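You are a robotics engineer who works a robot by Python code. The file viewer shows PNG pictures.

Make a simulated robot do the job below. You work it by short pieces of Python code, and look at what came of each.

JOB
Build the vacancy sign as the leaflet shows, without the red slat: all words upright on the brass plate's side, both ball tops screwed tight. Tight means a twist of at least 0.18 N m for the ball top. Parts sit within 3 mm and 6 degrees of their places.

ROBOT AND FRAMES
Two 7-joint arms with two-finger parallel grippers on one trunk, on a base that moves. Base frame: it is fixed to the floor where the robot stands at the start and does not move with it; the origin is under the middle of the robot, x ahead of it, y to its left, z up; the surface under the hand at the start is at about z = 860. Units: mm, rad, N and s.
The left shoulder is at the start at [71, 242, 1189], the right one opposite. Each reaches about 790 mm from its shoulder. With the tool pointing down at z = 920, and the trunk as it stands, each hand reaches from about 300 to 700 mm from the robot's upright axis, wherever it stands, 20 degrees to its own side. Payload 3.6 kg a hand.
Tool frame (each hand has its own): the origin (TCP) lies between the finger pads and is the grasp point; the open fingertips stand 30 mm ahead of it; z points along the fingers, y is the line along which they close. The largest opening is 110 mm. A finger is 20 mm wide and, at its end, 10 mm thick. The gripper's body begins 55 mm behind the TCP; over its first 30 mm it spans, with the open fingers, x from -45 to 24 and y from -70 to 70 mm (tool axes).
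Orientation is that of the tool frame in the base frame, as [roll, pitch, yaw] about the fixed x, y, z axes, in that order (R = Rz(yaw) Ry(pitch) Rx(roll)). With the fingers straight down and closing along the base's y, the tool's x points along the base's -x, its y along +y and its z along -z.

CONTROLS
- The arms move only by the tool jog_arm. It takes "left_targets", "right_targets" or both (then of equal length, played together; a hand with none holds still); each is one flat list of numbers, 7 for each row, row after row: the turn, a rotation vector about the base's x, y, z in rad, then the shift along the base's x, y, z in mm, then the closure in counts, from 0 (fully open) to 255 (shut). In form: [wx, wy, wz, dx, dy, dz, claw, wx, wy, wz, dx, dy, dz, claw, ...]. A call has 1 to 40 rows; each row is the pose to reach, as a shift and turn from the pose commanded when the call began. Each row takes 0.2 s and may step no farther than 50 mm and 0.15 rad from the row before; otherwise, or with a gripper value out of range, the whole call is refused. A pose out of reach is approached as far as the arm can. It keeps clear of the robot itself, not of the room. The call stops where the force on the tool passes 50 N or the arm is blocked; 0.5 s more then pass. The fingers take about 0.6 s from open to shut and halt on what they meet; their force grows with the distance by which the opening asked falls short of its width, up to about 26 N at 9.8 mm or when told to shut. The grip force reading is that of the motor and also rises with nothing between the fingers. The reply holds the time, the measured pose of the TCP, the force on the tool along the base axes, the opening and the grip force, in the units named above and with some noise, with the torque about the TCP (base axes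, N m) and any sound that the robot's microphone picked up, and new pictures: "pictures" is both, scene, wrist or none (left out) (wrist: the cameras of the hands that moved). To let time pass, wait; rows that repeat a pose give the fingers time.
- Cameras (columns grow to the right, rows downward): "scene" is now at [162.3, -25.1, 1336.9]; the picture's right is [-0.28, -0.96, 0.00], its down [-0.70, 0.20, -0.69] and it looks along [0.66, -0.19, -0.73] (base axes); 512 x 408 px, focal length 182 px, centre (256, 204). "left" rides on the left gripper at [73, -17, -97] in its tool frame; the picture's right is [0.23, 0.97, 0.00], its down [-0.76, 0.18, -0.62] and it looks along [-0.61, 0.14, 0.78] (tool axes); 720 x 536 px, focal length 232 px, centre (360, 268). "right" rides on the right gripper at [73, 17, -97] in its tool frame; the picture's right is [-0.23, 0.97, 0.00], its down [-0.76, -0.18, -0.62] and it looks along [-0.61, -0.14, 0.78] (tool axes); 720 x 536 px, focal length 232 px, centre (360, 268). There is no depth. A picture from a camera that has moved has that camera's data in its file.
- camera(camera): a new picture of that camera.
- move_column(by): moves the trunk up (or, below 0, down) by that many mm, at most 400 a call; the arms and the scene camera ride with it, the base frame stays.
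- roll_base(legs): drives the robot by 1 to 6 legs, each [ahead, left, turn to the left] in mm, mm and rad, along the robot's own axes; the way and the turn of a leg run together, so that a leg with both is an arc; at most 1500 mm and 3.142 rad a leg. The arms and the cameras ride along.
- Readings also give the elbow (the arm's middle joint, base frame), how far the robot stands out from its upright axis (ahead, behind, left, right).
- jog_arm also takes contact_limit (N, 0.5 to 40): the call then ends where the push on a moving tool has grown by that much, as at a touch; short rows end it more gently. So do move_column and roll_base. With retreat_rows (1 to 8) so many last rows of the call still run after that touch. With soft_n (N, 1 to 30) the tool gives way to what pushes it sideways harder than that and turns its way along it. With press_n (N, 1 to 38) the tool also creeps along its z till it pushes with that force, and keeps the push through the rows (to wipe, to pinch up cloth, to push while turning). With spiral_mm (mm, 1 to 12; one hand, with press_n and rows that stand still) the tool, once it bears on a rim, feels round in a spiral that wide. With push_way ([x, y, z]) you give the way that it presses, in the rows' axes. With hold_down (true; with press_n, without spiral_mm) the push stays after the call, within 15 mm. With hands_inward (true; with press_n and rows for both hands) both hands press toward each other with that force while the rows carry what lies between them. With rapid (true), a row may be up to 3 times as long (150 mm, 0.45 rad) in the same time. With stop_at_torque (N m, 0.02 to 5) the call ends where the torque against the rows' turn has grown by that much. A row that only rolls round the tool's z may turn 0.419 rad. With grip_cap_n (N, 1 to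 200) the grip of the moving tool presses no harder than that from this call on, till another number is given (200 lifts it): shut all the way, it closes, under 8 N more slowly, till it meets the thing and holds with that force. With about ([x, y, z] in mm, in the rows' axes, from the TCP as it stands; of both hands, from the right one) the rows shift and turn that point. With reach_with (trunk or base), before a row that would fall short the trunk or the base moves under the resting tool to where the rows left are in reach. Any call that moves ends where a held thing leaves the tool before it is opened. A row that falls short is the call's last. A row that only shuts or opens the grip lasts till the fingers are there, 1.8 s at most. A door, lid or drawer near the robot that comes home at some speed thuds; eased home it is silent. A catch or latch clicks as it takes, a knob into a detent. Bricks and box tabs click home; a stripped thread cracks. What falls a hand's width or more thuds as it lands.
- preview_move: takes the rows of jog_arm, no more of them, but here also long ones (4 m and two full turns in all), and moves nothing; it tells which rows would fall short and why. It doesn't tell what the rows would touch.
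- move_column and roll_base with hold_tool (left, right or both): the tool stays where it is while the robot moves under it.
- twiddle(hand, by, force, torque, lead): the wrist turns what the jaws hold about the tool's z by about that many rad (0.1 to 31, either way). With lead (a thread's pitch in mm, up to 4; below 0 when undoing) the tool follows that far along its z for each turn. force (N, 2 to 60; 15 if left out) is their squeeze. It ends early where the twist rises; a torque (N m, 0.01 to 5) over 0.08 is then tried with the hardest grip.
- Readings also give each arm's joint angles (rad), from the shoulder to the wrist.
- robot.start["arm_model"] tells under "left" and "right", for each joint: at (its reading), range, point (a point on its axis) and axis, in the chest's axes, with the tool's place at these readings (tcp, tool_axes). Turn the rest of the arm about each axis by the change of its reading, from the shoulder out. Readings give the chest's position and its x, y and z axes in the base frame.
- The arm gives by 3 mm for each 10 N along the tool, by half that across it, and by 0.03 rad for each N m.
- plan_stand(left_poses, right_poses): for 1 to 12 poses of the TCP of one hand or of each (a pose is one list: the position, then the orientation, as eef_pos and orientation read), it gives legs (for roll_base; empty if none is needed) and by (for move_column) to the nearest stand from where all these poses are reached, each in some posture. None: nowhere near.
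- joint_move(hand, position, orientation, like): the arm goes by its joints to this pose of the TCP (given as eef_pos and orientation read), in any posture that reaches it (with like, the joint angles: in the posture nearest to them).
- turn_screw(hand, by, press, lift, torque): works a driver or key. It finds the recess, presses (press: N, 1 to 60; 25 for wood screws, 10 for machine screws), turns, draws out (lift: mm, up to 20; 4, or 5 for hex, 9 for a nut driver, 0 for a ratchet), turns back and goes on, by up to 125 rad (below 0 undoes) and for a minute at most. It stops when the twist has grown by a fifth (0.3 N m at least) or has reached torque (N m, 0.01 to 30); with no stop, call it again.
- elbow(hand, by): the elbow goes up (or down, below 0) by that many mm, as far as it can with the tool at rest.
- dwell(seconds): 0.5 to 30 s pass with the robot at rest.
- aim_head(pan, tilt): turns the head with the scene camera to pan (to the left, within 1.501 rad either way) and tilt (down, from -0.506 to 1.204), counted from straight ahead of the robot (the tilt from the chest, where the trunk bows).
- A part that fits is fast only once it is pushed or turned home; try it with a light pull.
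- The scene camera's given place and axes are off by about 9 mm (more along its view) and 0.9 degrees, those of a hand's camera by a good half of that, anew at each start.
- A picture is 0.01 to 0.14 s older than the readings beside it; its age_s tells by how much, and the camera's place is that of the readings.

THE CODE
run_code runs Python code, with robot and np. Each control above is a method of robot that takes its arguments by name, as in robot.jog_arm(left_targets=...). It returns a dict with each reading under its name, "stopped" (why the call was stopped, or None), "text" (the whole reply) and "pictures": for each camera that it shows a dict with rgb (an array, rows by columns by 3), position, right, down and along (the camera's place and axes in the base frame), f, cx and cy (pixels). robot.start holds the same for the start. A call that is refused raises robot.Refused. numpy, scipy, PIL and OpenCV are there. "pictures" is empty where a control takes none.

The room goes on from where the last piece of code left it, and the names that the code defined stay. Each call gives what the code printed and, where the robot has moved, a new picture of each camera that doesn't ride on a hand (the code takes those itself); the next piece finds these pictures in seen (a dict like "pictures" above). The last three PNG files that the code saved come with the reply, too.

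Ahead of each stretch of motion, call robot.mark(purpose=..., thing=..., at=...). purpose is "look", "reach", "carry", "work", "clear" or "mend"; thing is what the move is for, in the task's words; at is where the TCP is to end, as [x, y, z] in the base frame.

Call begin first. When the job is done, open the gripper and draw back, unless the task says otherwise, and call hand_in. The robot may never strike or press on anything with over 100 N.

Request:
begin()

```text
The code runs in /workdir/runs/start0.
time: 0.0
left_eef_pos: [412.3, 10.3, 1117.4]
left_orientation: [3.141, -0.001, -3.142]
left_wrist_force: [0.3, -0.3, -0.2]
left_moment: [-0.02, -0.01, 0.0]
left_opening: 109.8
left_grasp_force: 0.1
left_joint angles: [2.149, 0.265, -1.681, 1.761, 2.555, -1.819, 2.03]
left_elbow: [354.3, 294.3, 1316.7]
right_eef_pos: [404.4, -294.2, 1193.5]
right_orientation: [-3.141, 0.0, 3.139]
right_wrist_force: [-0.5, 1.1, -0.1]
right_moment: [-0.03, 0.02, 0.04]
right_opening: 110.1
right_grasp_force: 0.0
right_joint angles: [2.627, 1.0, -2.059, 1.932, -1.752, 2.101, -3.011]
right_elbow: [196.6, -488.5, 1329.1]
trunk travel left (down, up): [-305.0, 458.0]
robot x, y, heading: [1.1, -0.2, -0.002]
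stands out: [469.0, 270.0, 350.0, 565.0]
chest position: [52.3, 0.8, 1191.1]
chest axes: [[0.9897, 0.0, -0.1434], [0.0, 1.0, 0.0001], [0.1434, -0.0001, 0.9897]]
head pan, tilt: [-0.284, 0.812]
at 0 s; pictures: scene
```

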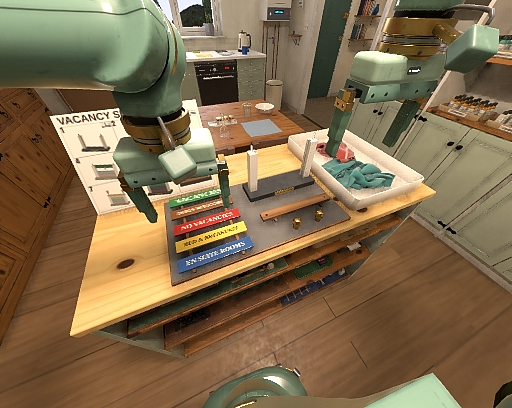

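```python
from PIL import Image
import cv2, json
print(robot.start.keys())
print(robot.start['arm_model'])
def save(p,name,scale=1,crop=None):
    im=Image.fromarray(np.array(p['rgb']).astype(np.uint8))
    if crop: im=im.crop(crop)
    if scale!=1: im=im.resize((int(im.width*scale),int(im.height*scale)),Image.LANCZOS)
    im.save(name)
P={}
for c in ['scene','left','right']:
    r=robot.camera(camera=c)
    P[c]=r['pictures'][c]
    print(c,{k:v for k,v in P[c].items() if k!='rgb'})
save(P['scene'],'s.png',3)
save(P['left'],'l.png',2)
save(P['right'],'r.png',2)
P0=P
```

```text
dict_keys(['stopped', 'text', 'time', 'left_eef_pos', 'left_orientation', 'left_wrist_force', 'left_moment', 'left_opening', 'left_grasp_force', 'left_joint angles', 'left_elbow', 'right_eef_pos', 'right_orientation', 'right_wrist_force', 'right_moment', 'right_opening', 'right_grasp_force', 'right_joint angles', 'right_elbow', 'trunk travel left (down, up)', 'robot x, y, heading', 'stands out', 'chest position', 'chest axes', 'head pan, tilt', 'pictures', 'arm_model'])
{'left': {'at': [2.14885, 0.26494, -1.68093, 1.76156, 2.55516, -1.81793, 2.03069], 'range': [[-1.15192, 2.96706], [-0.40143, 2.56563], [-2.56563, 2.56563], [0.03491, 2.51327], [-2.86234, 2.86234], [-2.86234, 2.86234], [-3.00197, 3.00197]], 'point': [[19.4, 173.8, 0.2], [19.4, 241.9, 0.2], [95.0, 266.4, 49.6], [279.6, 295.6, 166.3], [315.3, 206.5, 177.0], [338.7, 12.3, 167.1], [346.6, 12.3, 112.7]], 'axis': [[0.0, -1.0, 0.0001], [-0.5468, 0.0001, 0.8373], [-0.8081, -0.262, -0.5276], [0.5194, 0.1059, -0.848], [-0.1197, 0.9915, 0.0505], [-0.84, 0.3835, 0.384], [-0.1432, -0.0003, 0.9897]], 'slides': [False, False, False, False, False, False, False], 'tcp': [366.0, 12.3, -20.9], 'tool_axes': [[-0.9897, -0.0009, -0.1432], [-0.0009, 1.0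, 0.0002], [0.1432, 0.0003, -0.9897]]}, 'right': {'at': [2.62742, 0.99972, -2.05984, 1.9326, -1.75283, 2.10155, -3.00999], 'range': [[-1.15192, 2.96706], [-0.40143, 2.56563], [-2.56563, 2.56563], [0.03491, 2.51327], [-2.86234, 2.86234], [-2.86234, 2.86234], [-3.00197, 3.00197]], 'point': [[19.4, -173.5, 0.2], [19.4, -241.5, 0.2], [44.2, -320.3, 44.3], [124.8, -490.1, 159.3], [198.1, -439.6, 196.9], [321.5, -293.8, 240.4], [329.4, -293.8, 186.0]], 'axis': [[0.0, -1.0, 0.0001], [0.8709, -0.0001, -0.4914], [0.2656, -0.8413, 0.4708], [-0.5745, 0.254, 0.7781], [0.63, 0.7441, 0.2223], [-0.0398, 0.8586, -0.5111], [0.1437, 0.0001, -0.9896]], 'slides': [False, False, False, False, False, False, False], 'tcp': [348.8, -293.8, 52.4], 'tool_axes': [[-0.9896, 0.001, -0.1437], [0.0009, 1.0, 0.0002], [0.1437, 0.0001, -0.9896]]}}
scene {'position': array([ 162.3,  -25.1, 1336.9]), 'right': array([-0.2805, -0.9599,  0.    ]), 'down': array([-0.6966,  0.2036, -0.688 ]), 'along': array([ 0.6603, -0.193 , -0.7258]), 'f': 182.3, 'cx': 256.0, 'cy': 204.0, 'age_s': 0.031}
left {'position': array([ 339.4,   -3.3, 1214.9]), 'right': array([-2.267e-01,  9.739e-01,  7.000e-04]), 'down': array([0.763 , 0.1773, 0.6217]), 'along': array([ 0.6053,  0.1415, -0.7833]), 'f': 231.8, 'cx': 360.0, 'cy': 268.0, 'age_s': 0.021}
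right {'position': array([ 331.8, -279.6, 1290. ]), 'right': array([2.270e-01, 9.739e-01, 9.000e-04]), 'down': array([ 0.7623, -0.1783,  0.6222]), 'along': array([ 0.6061, -0.1405, -0.7828]), 'f': 231.8, 'cx': 360.0, 'cy': 268.0, 'age_s': 0.045}
at 0 s; pictures: s.png, l.png, r.png
```

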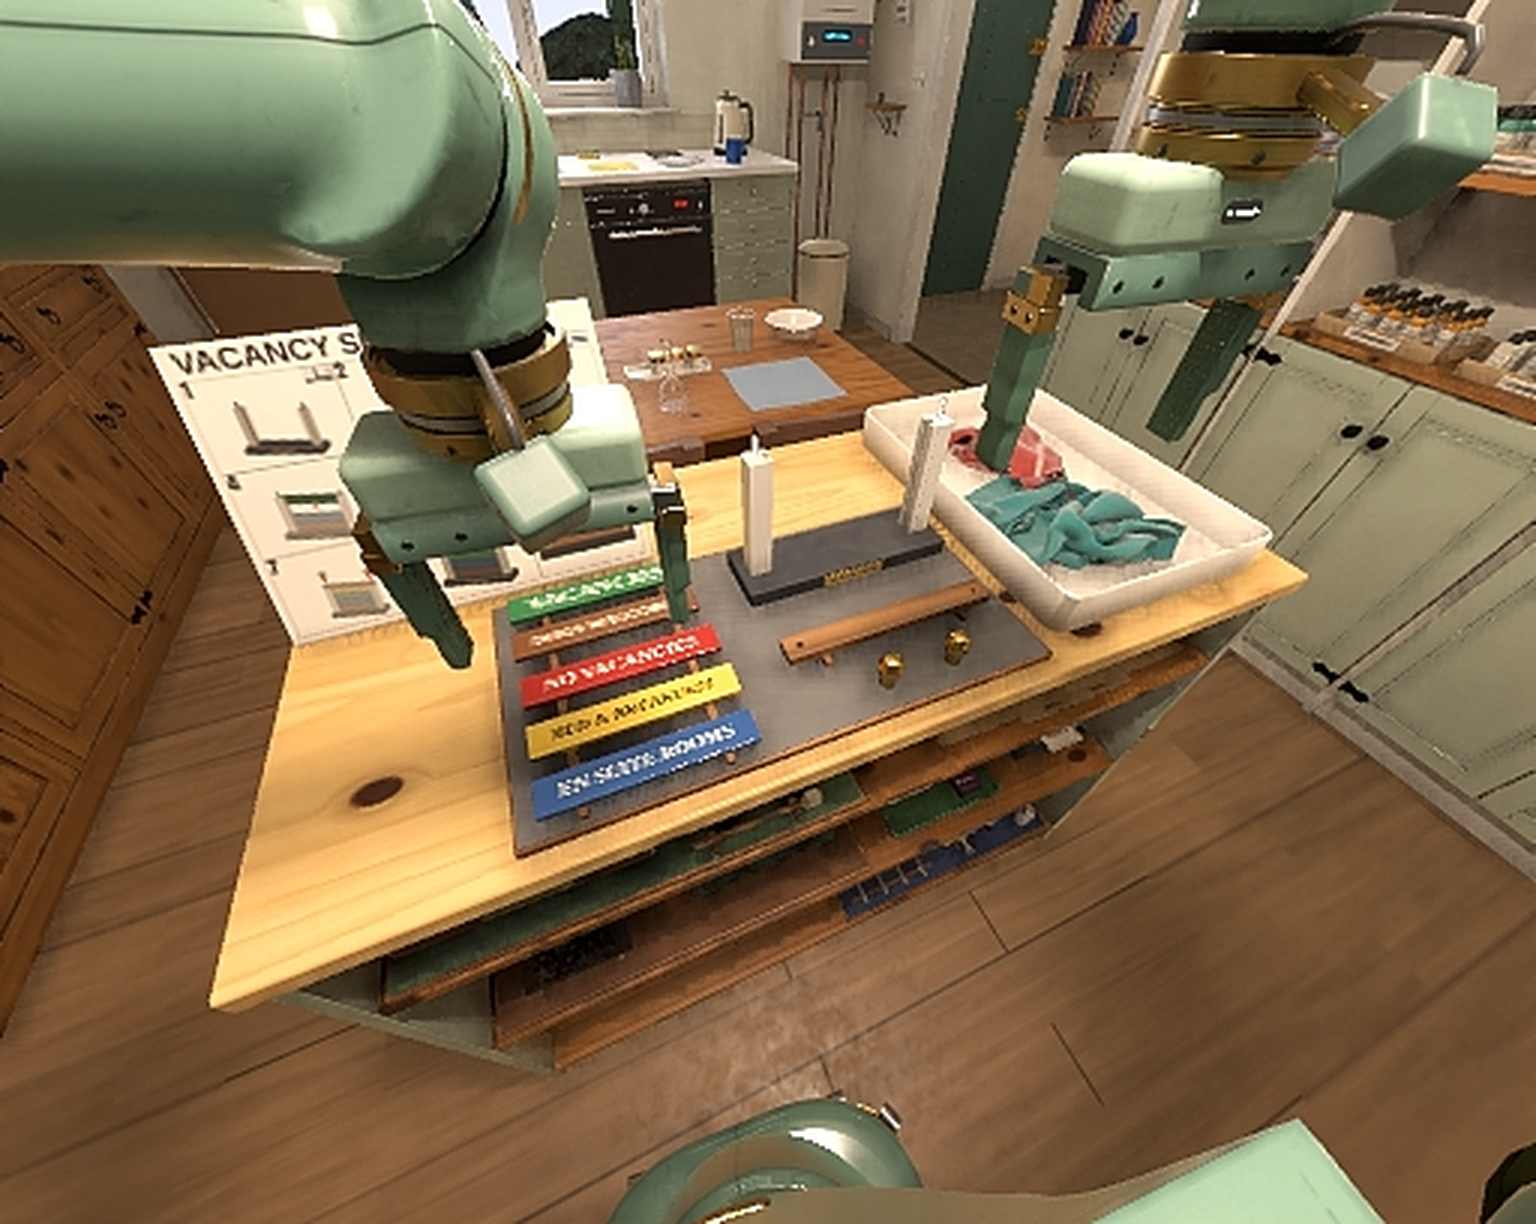

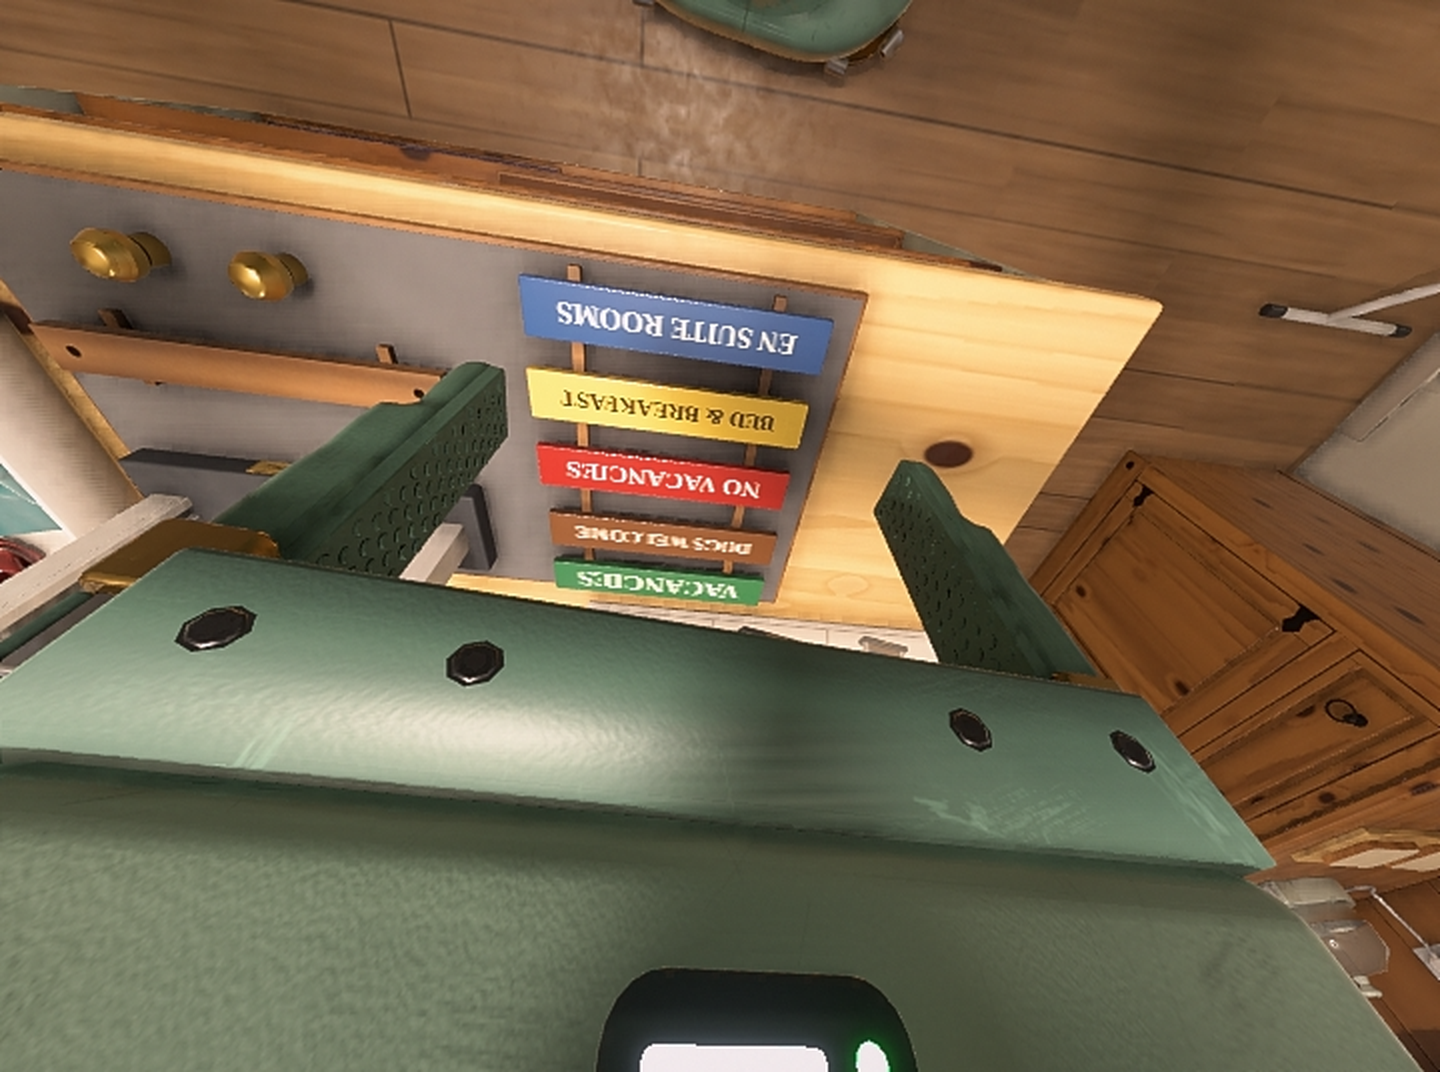

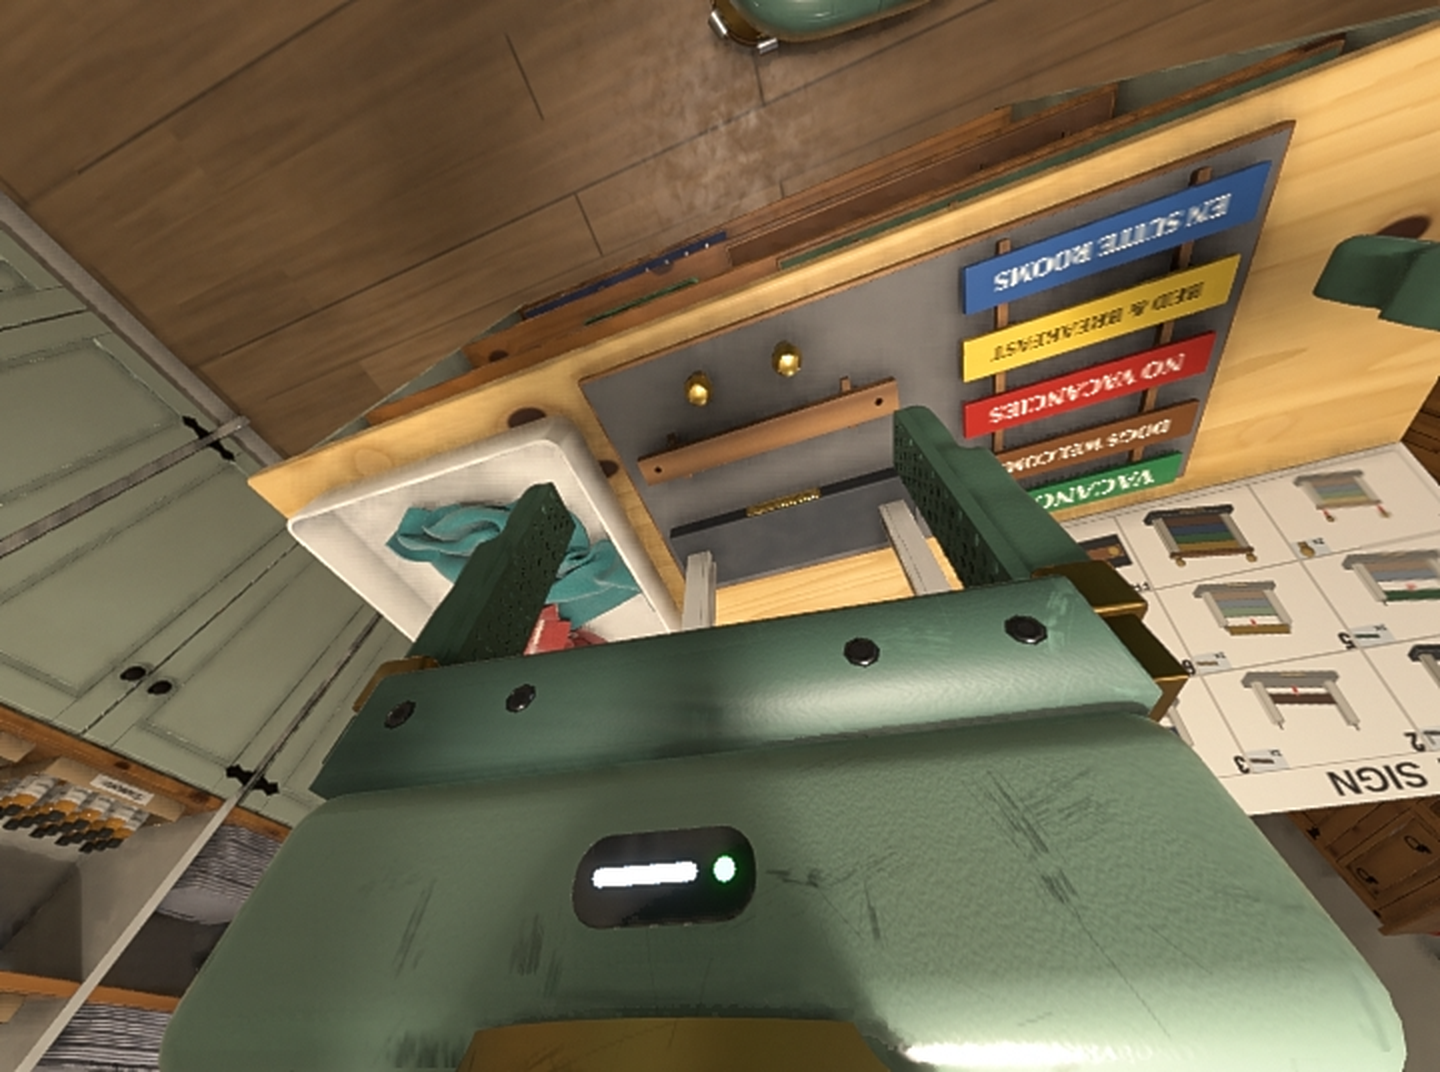

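```python
def ray(p,u,v):
    d=np.array(p['along'])+np.array(p['right'])*(u-p['cx'])/p['f']+np.array(p['down'])*(v-p['cy'])/p['f']
    return np.array(p['position'],float),d/np.linalg.norm(d)
def hit(p,u,v,z):
    o,d=ray(p,u,v); return o+d*(z-o[2])/d[2]
def proj(p,X):
    X=np.array(X,float)-np.array(p['position'])
    a=X@np.array(p['along'])
    return np.stack([p['cx']+p['f']*(X@np.array(p['right']))/a,p['cy']+p['f']*(X@np.array(p['down']))/a],-1)
def tri(obs):
    A=np.zeros((3,3));b=np.zeros(3)
    for p,u,v in obs:
        o,d=ray(p,u,v);M=np.eye(3)-np.outer(d,d);A+=M;b+=M@o
    X=np.linalg.solve(A,b)
    return X,[np.round(proj(p,X)-[u,v],1) for p,u,v in obs]
def warp(p,O,eu,ev,W,H,s):
    uu,vv=np.meshgrid(np.arange(W)/s,np.arange(H)/s)
    X=np.array(O)+uu[...,None]*np.array(eu)+vv[...,None]*np.array(ev)
    q=proj(p,X).astype(np.float32)-0.5
    return cv2.remap(np.array(p['rgb']).astype(np.uint8),q[...,0],q[...,1],cv2.INTER_CUBIC)
im=Image.fromarray(P['right']['rgb']).crop((510,200,720,420)).rotate(180).resize((1260,1320),Image.LANCZOS);im.save('a.png')
save(P['scene'],'b.png',7,(40,90,240,230))
save(P['scene'],'c.png',7,(160,115,360,295))
L,R,S=P['left'],P['right'],P['scene']
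for n,o in {'blueRnear':[(L,519/2,274/2),(R,964/2,267/2),(S,748/3,709/3)],
'blueLnear':[(L,833/2,319/2),(R,1272/2,161/2),(S,532/3,782/3)],
'blueLfar':[(L,821/2,374/2),(R,1253/2,224/2),(S,524/3,753/3)][:2],
'matLnear':[(L,868/2,293/2),(R,1295/2,121/2),(S,517/3,856/3)],
'railholeL':[(L,419/2,393/2),(R,879/2,402/2),(S,800/3,646/3)],
'railholeR':[(L,73/2,351/2),(R,657/2,470/2),(S,973/3,594/3)],
'ballL':[(L,256/2,275/2),(R,787/2,361/2),(S,891/3,665/3)],
'ballR':[(L,103/2,254/2),(R,698/2,391/2),(S,959/3,641/3)],
}.items(): print(n,tri(o), tri(o[:2]))
```

```text
blueRnear (array([ 428.91814298, -104.04295341,  898.74644672]), [array([ 4.9, 13.2]), array([ 9.2, -2.1]), array([7. , 3.3])]) (array([ 424.41362377, -113.33117177,  888.83586905]), [array([-0.3,  5.8]), array([ 0., -5.])])
blueLnear (array([410.61426947,  91.68338   , 895.2506107 ]), [array([ 1. , 12.2]), array([12.5, -4.1]), array([6.9, 4.4])]) (array([406.59079341,  88.30125169, 882.66453538]), [array([-2. ,  5.8]), array([ 2.1, -6.9])])
blueLfar (array([444.96731785,  95.41419579, 878.31681934]), [array([-1.7,  5.5]), array([ 1.2, -6.3])]) (array([444.96731785,  95.41419579, 878.31681934]), [array([-1.7,  5.5]), array([ 1.2, -6.3])])
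matLnear (array([391.27774271, 127.14619027, 844.04512098]), [array([4.3, 7.2]), array([ 1.7, -7.8]), array([ 3.7, -1.3])]) (array([389.21304669, 110.08839958, 864.55110995]), [array([-2.5,  6. ]), array([ 2.8, -7.5])])
railholeL (array([ 516.58118485, -175.54817537,  889.53239484]), [array([7.6, 4.5]), array([ 1.1, -4.6]), array([ 3.3, -1.9])]) (array([ 513.52431098, -181.0510594 ,  899.11015645]), [array([-0.1,  4.3]), array([-0.6, -3.4])])
railholeR (array([ 530.33718612, -386.39660057,  900.47054169]), [array([9.6, 3.8]), array([ 0.3, -4.9]), array([ 2.2, -2.6])]) (array([ 528.69144021, -387.1233888 ,  909.80594027]), [array([0.5, 4.7]), array([-0.9, -3.1])])
ballL (array([ 456.34742196, -250.67746196,  903.35960957]), [array([10.3,  7.6]), array([ 1.3, -5.9]), array([ 3.2, -2. ])]) (array([ 454.74607612, -254.7118173 ,  911.60875804]), [array([0.7, 6.7]), array([-0.8, -4.8])])
ballR (array([ 461.73406936, -327.13471474,  909.53901171]), [array([10.9,  7.6]), array([ 0.6, -5.6]), array([ 2.6, -2. ])]) (array([ 460.4681802 , -329.35822089,  917.00385917]), [array([1.3, 7. ]), array([-1. , -4.4])])
at 0 s; pictures: a.png, b.png, c.png
```

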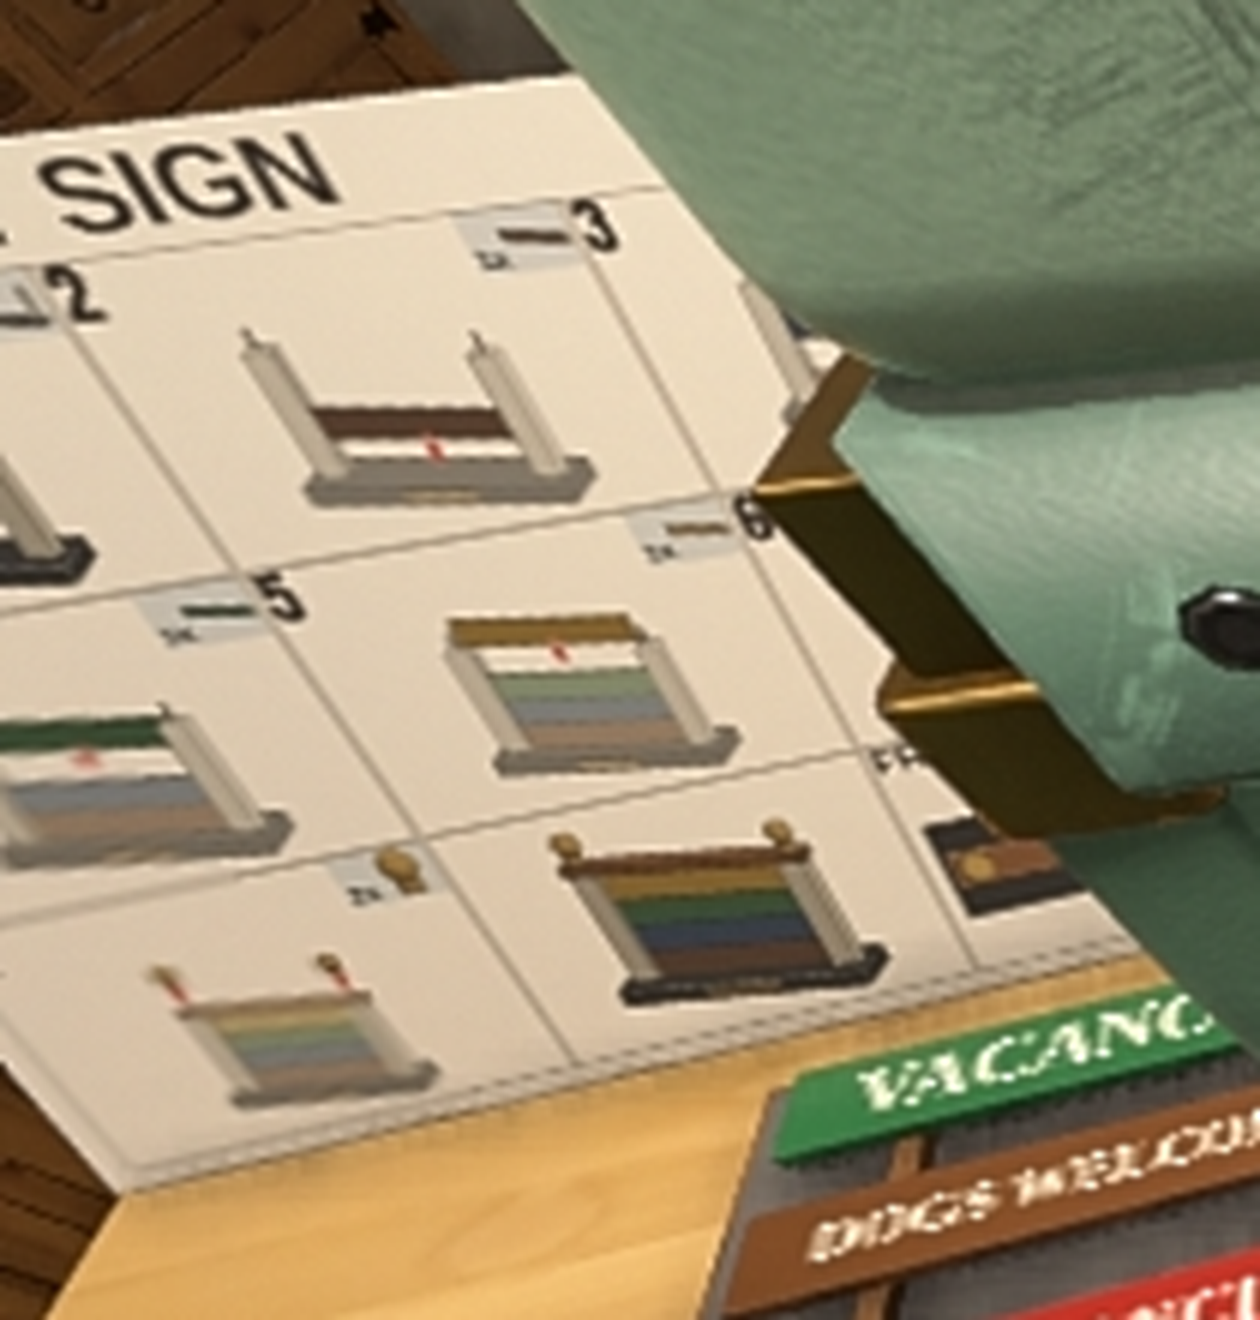

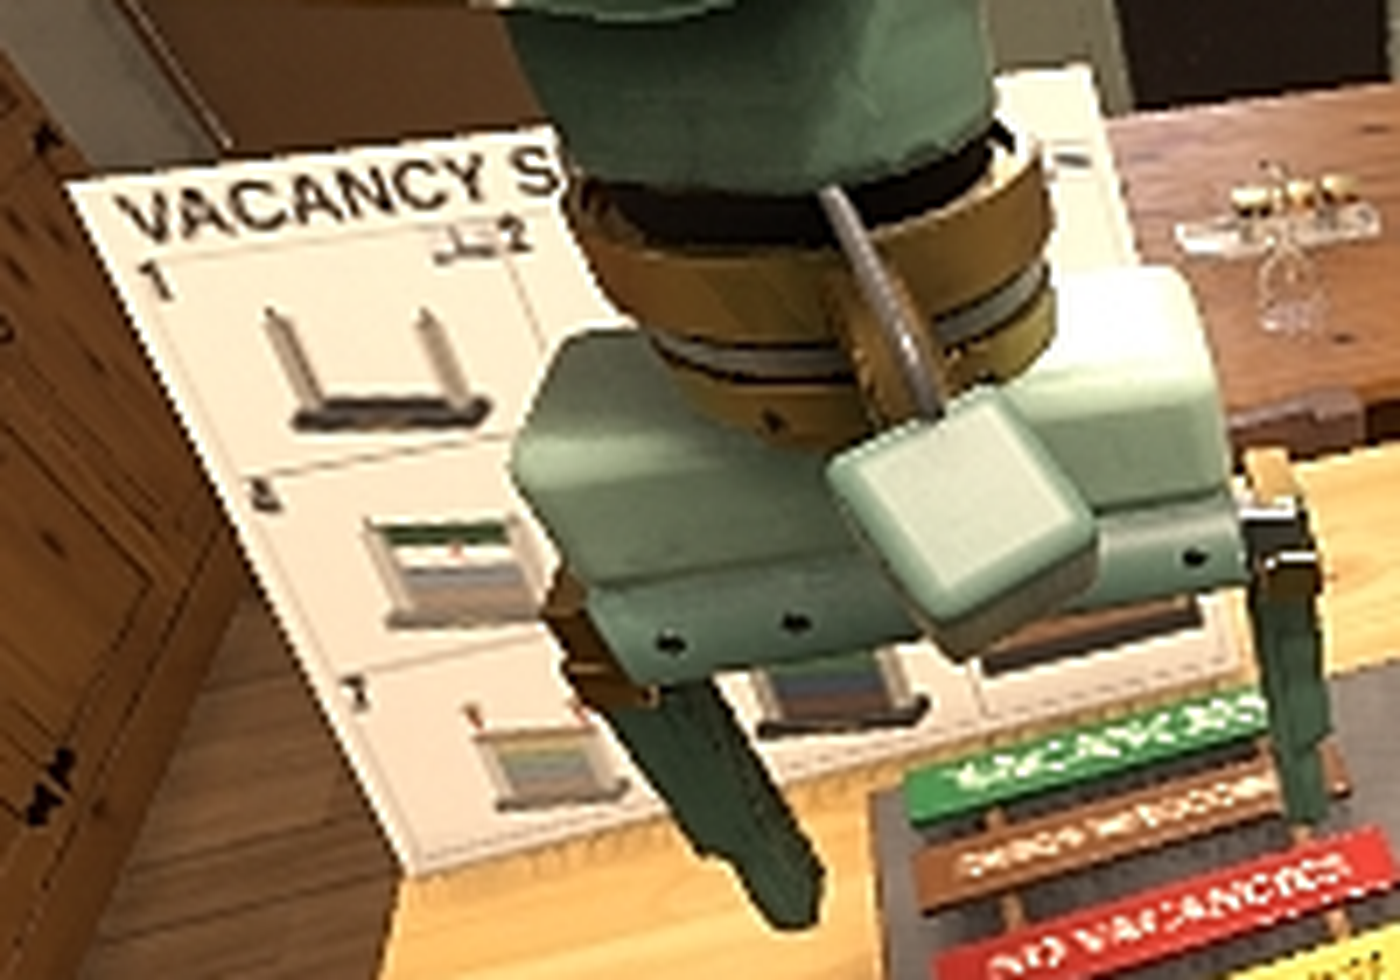

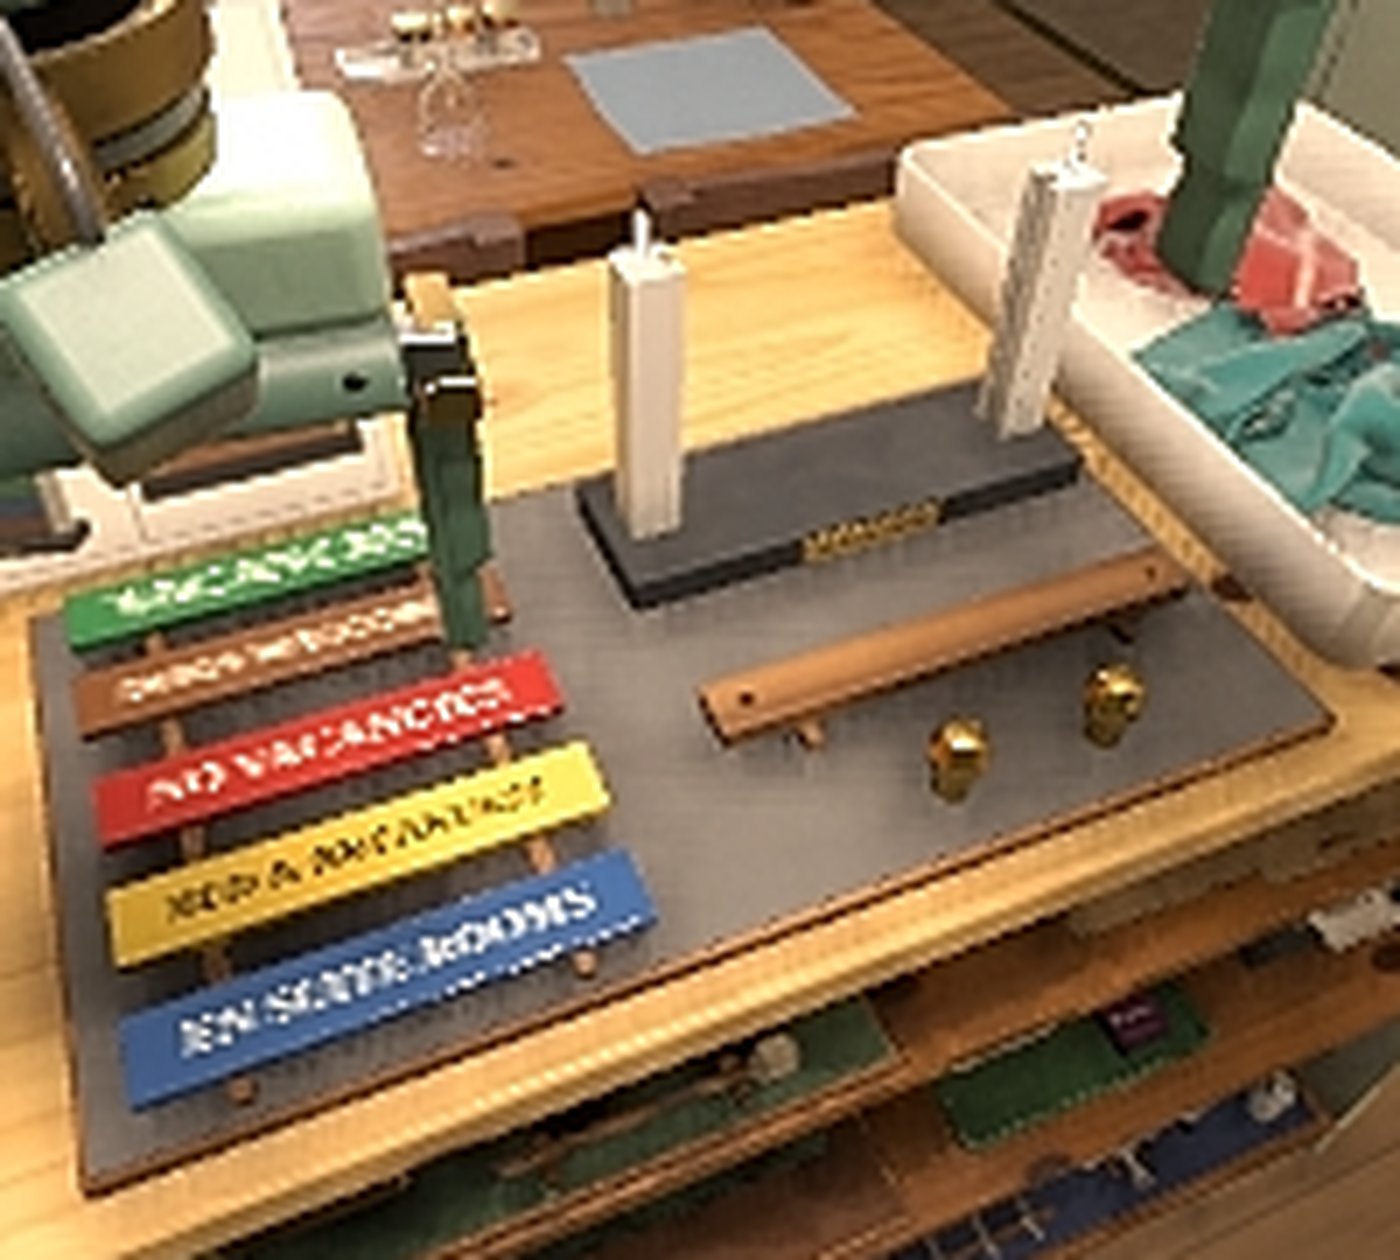

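```python
from scipy.spatial.transform import Rotation as Rot
from PIL import ImageDraw
def Rof(rpy): return Rot.from_euler('xyz',rpy).as_matrix()
V={}
def snap(name,cam,n=6):
    ims=[];rs=[]
    for i in range(n):
        r=robot.camera(camera=cam); rs.append(r); ims.append(np.array(r['pictures'][cam]['rgb'],float))
    p=dict(rs[-1]['pictures'][cam]); p['rgb']=np.clip(np.mean(ims,0),0,255); p['cam']=cam
    for k in ['position','right','down','along']: p[k]=np.mean([r['pictures'][cam][k] for r in rs],0)
    p['rs']=[{k:v for k,v in r.items() if k!='pictures'} for r in rs]
    p['pos_all']=[r['pictures'][cam]['position'] for r in rs]
    V[name]=p
    return p
for n,c in [('S0','scene'),('L0','left'),('R0','right')]: snap(n,c)
print(V['L0']['rs'][0]); print(V['L0']['pos_all'],V['S0']['pos_all'])
def zoom(name,box,s,fn,pts=None,lines=None,step=10,gamma=1):
    p=V[name] if isinstance(name,str) else name
    a=(255*(np.array(p['rgb'])/255.)**gamma)
    im=Image.fromarray(a.astype(np.uint8)).crop(box); im=im.resize((im.width*s,im.height*s),Image.BICUBIC)
    d=ImageDraw.Draw(im)
    for u in range((box[0]//step+1)*step,box[2],step):
        d.line([((u-box[0])*s,0),((u-box[0])*s,8)],fill=(0,255,255)); d.text(((u-box[0])*s-8,10),str(u),fill=(0,255,255))
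        for v in range((box[1]//step+1)*step,box[3],step):
            x,y=(u-box[0])*s,(v-box[1])*s; d.ellipse([x-1,y-1,x+1,y+1],fill=(0,255,255))
    for v in range((box[1]//step+1)*step,box[3],step):
        d.line([(0,(v-box[1])*s),(8,(v-box[1])*s)],fill=(0,255,255)); d.text((10,(v-box[1])*s-5),str(v),fill=(0,255,255))
    if lines is not None:
        for a,b in lines: d.line([((a[0]-box[0])*s,(a[1]-box[1])*s),((b[0]-box[0])*s,(b[1]-box[1])*s)],fill=(255,0,255))
    if pts is not None:
        for q in pts:
            x,y=(q[0]-box[0])*s,(q[1]-box[1])*s; d.ellipse([x-2,y-2,x+2,y+2],fill=(255,0,0))
    im.save(fn)
zoom('L0',(240,120,450,320),7,'a.png')
zoom('R0',(460,50,670,270),6,'b.png')
zoom('R0',(280,150,490,330),7,'c.png')
```

```text
{'stopped': None, 'text': 'taken', 'taken': ''}
[array([ 339.4,   -3.3, 1214.9]), array([ 339.4,   -3.3, 1214.9]), array([ 339.4,   -3.3, 1214.9]), array([ 339.4,   -3.3, 1214.9]), array([ 339.4,   -3.3, 1214.9]), array([ 339.4,   -3.3, 1214.9])] [array([ 162.3,  -25.1, 1336.9]), array([ 162.3,  -25.1, 1336.9]), array([ 162.3,  -25.1, 1336.9]), array([ 162.3,  -25.1, 1336.9]), array([ 162.3,  -25.1, 1336.9]), array([ 162.3,  -25.1, 1336.9])]
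at 0 s; pictures: a.png, b.png, c.png
```

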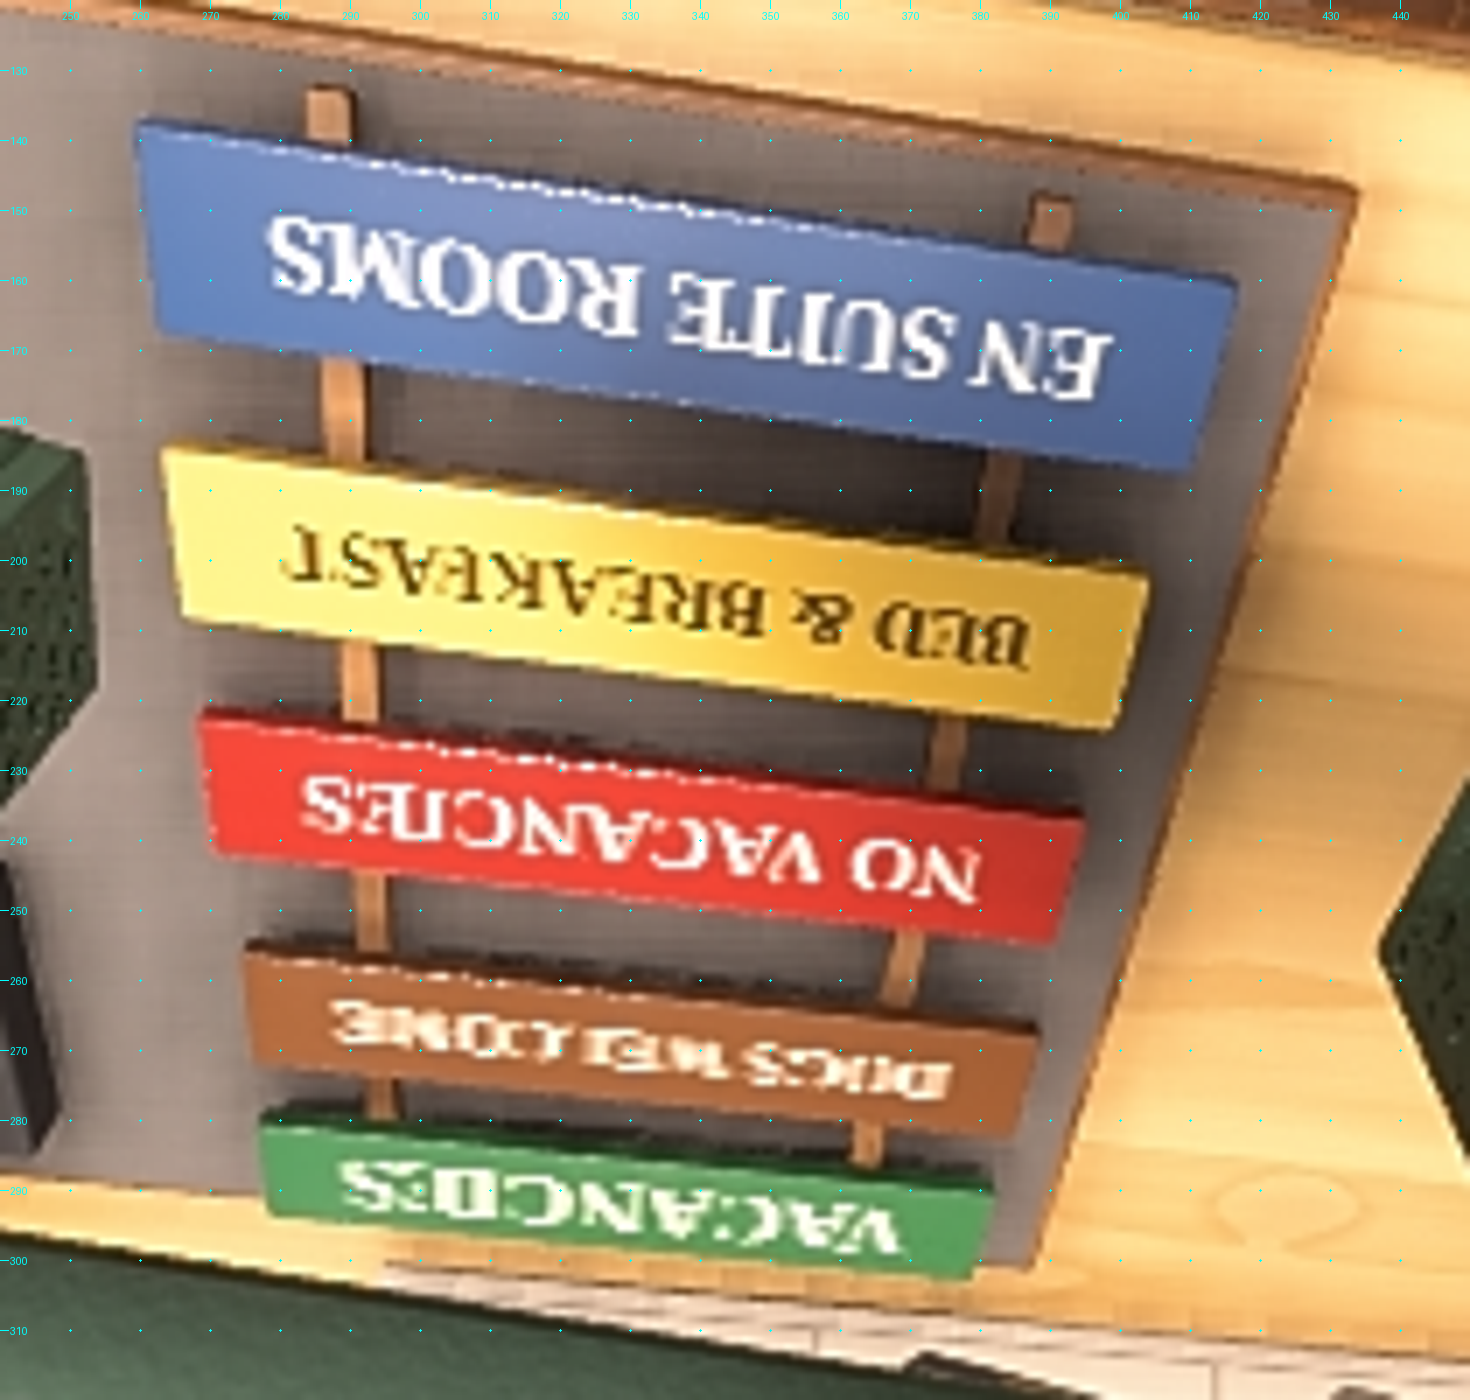

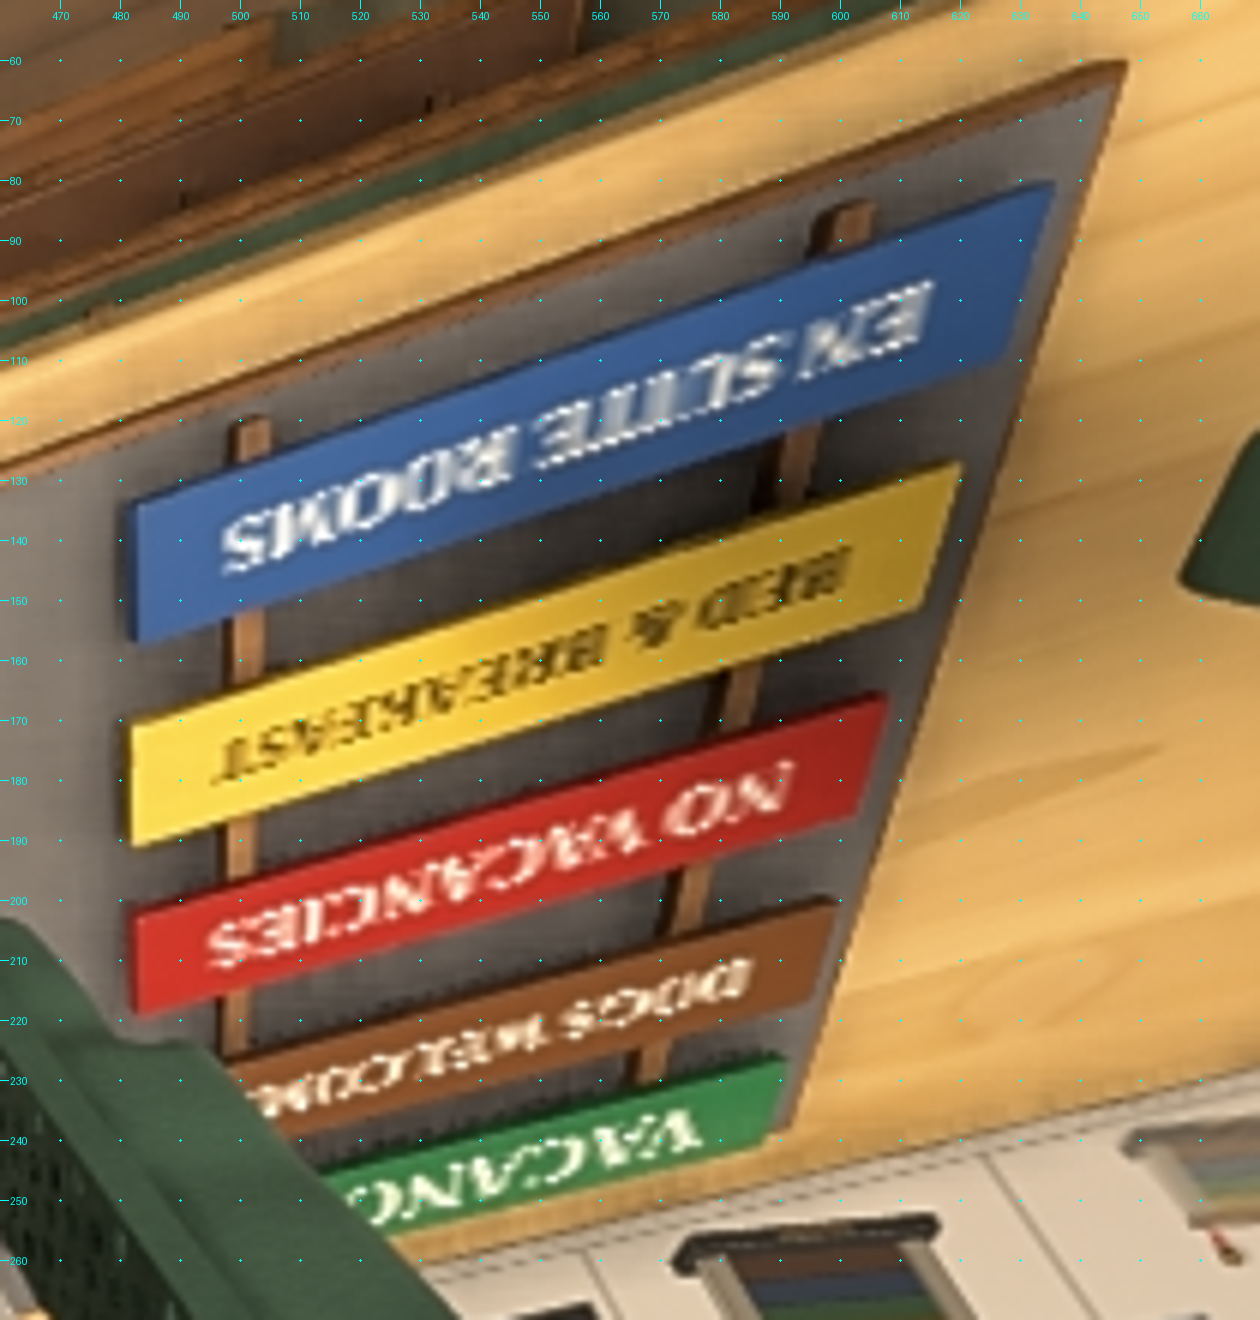

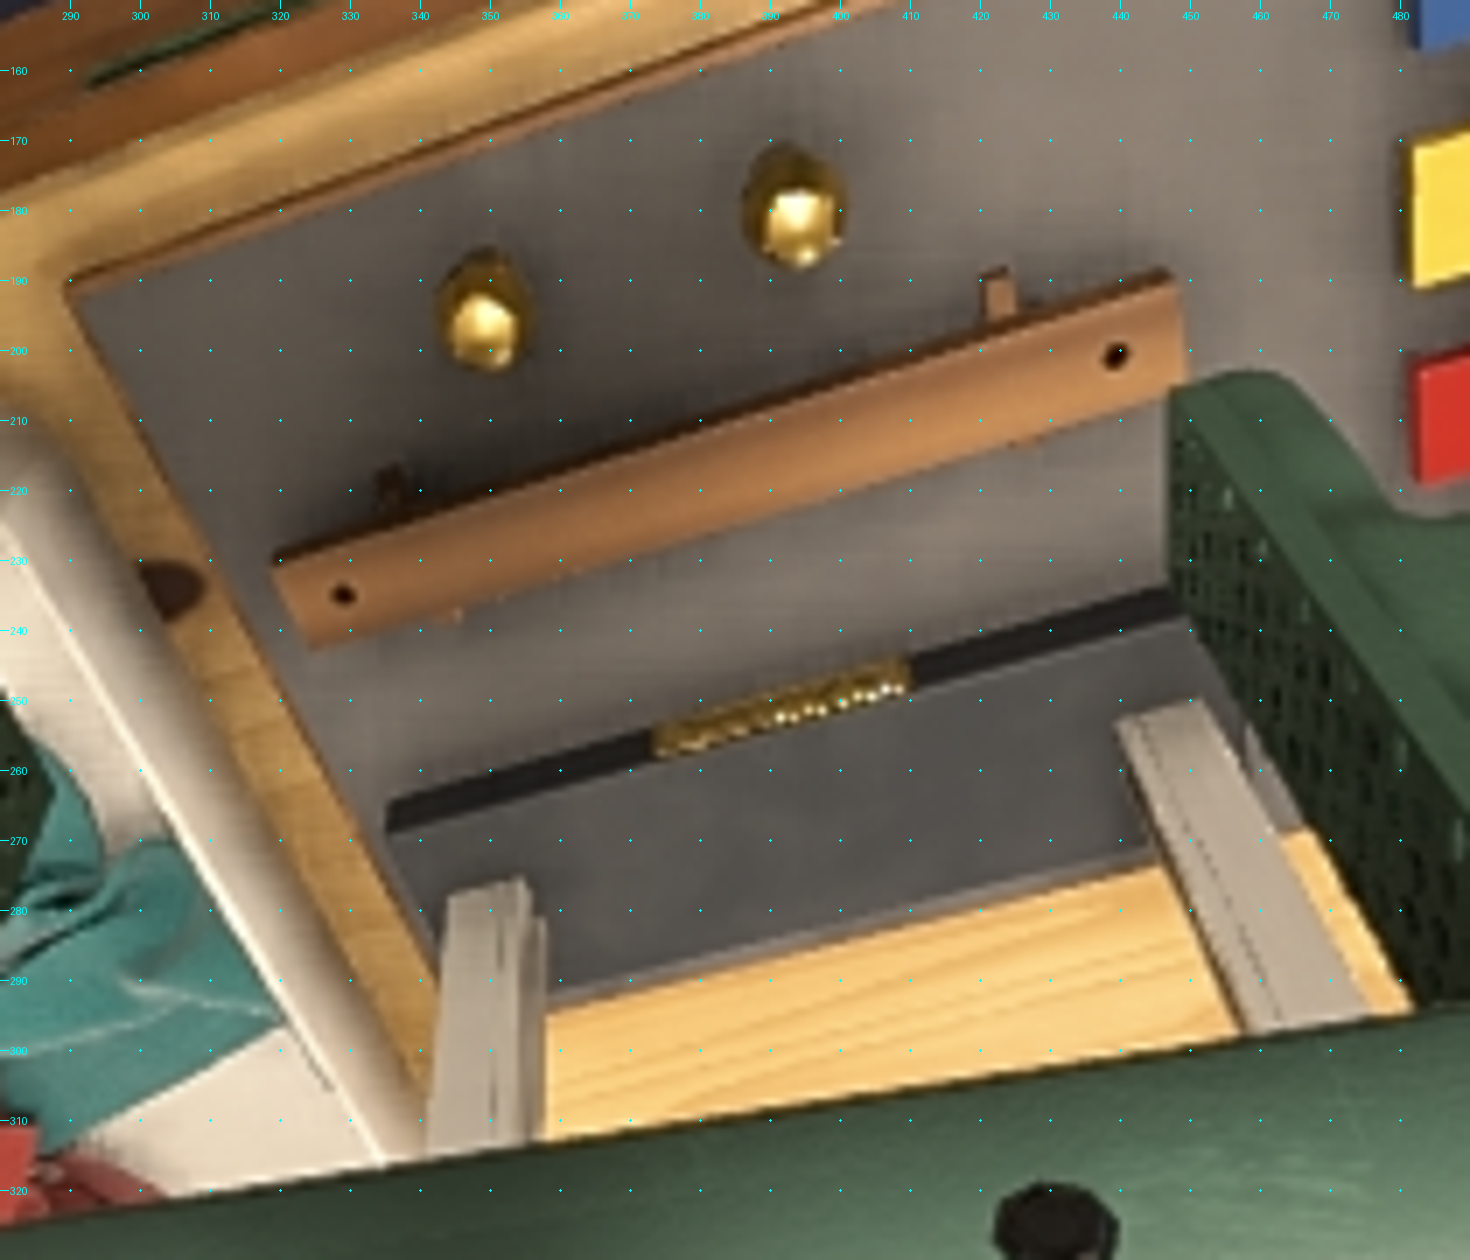

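```python
zoom('L0',(0,90,260,310),6,'a.png')
zoom('S0',(155,175,270,295),12,'b.png')
zoom('S0',(235,125,360,240),12,'c.png')
```

```text
at 0 s; pictures: a.png, b.png, c.png
```

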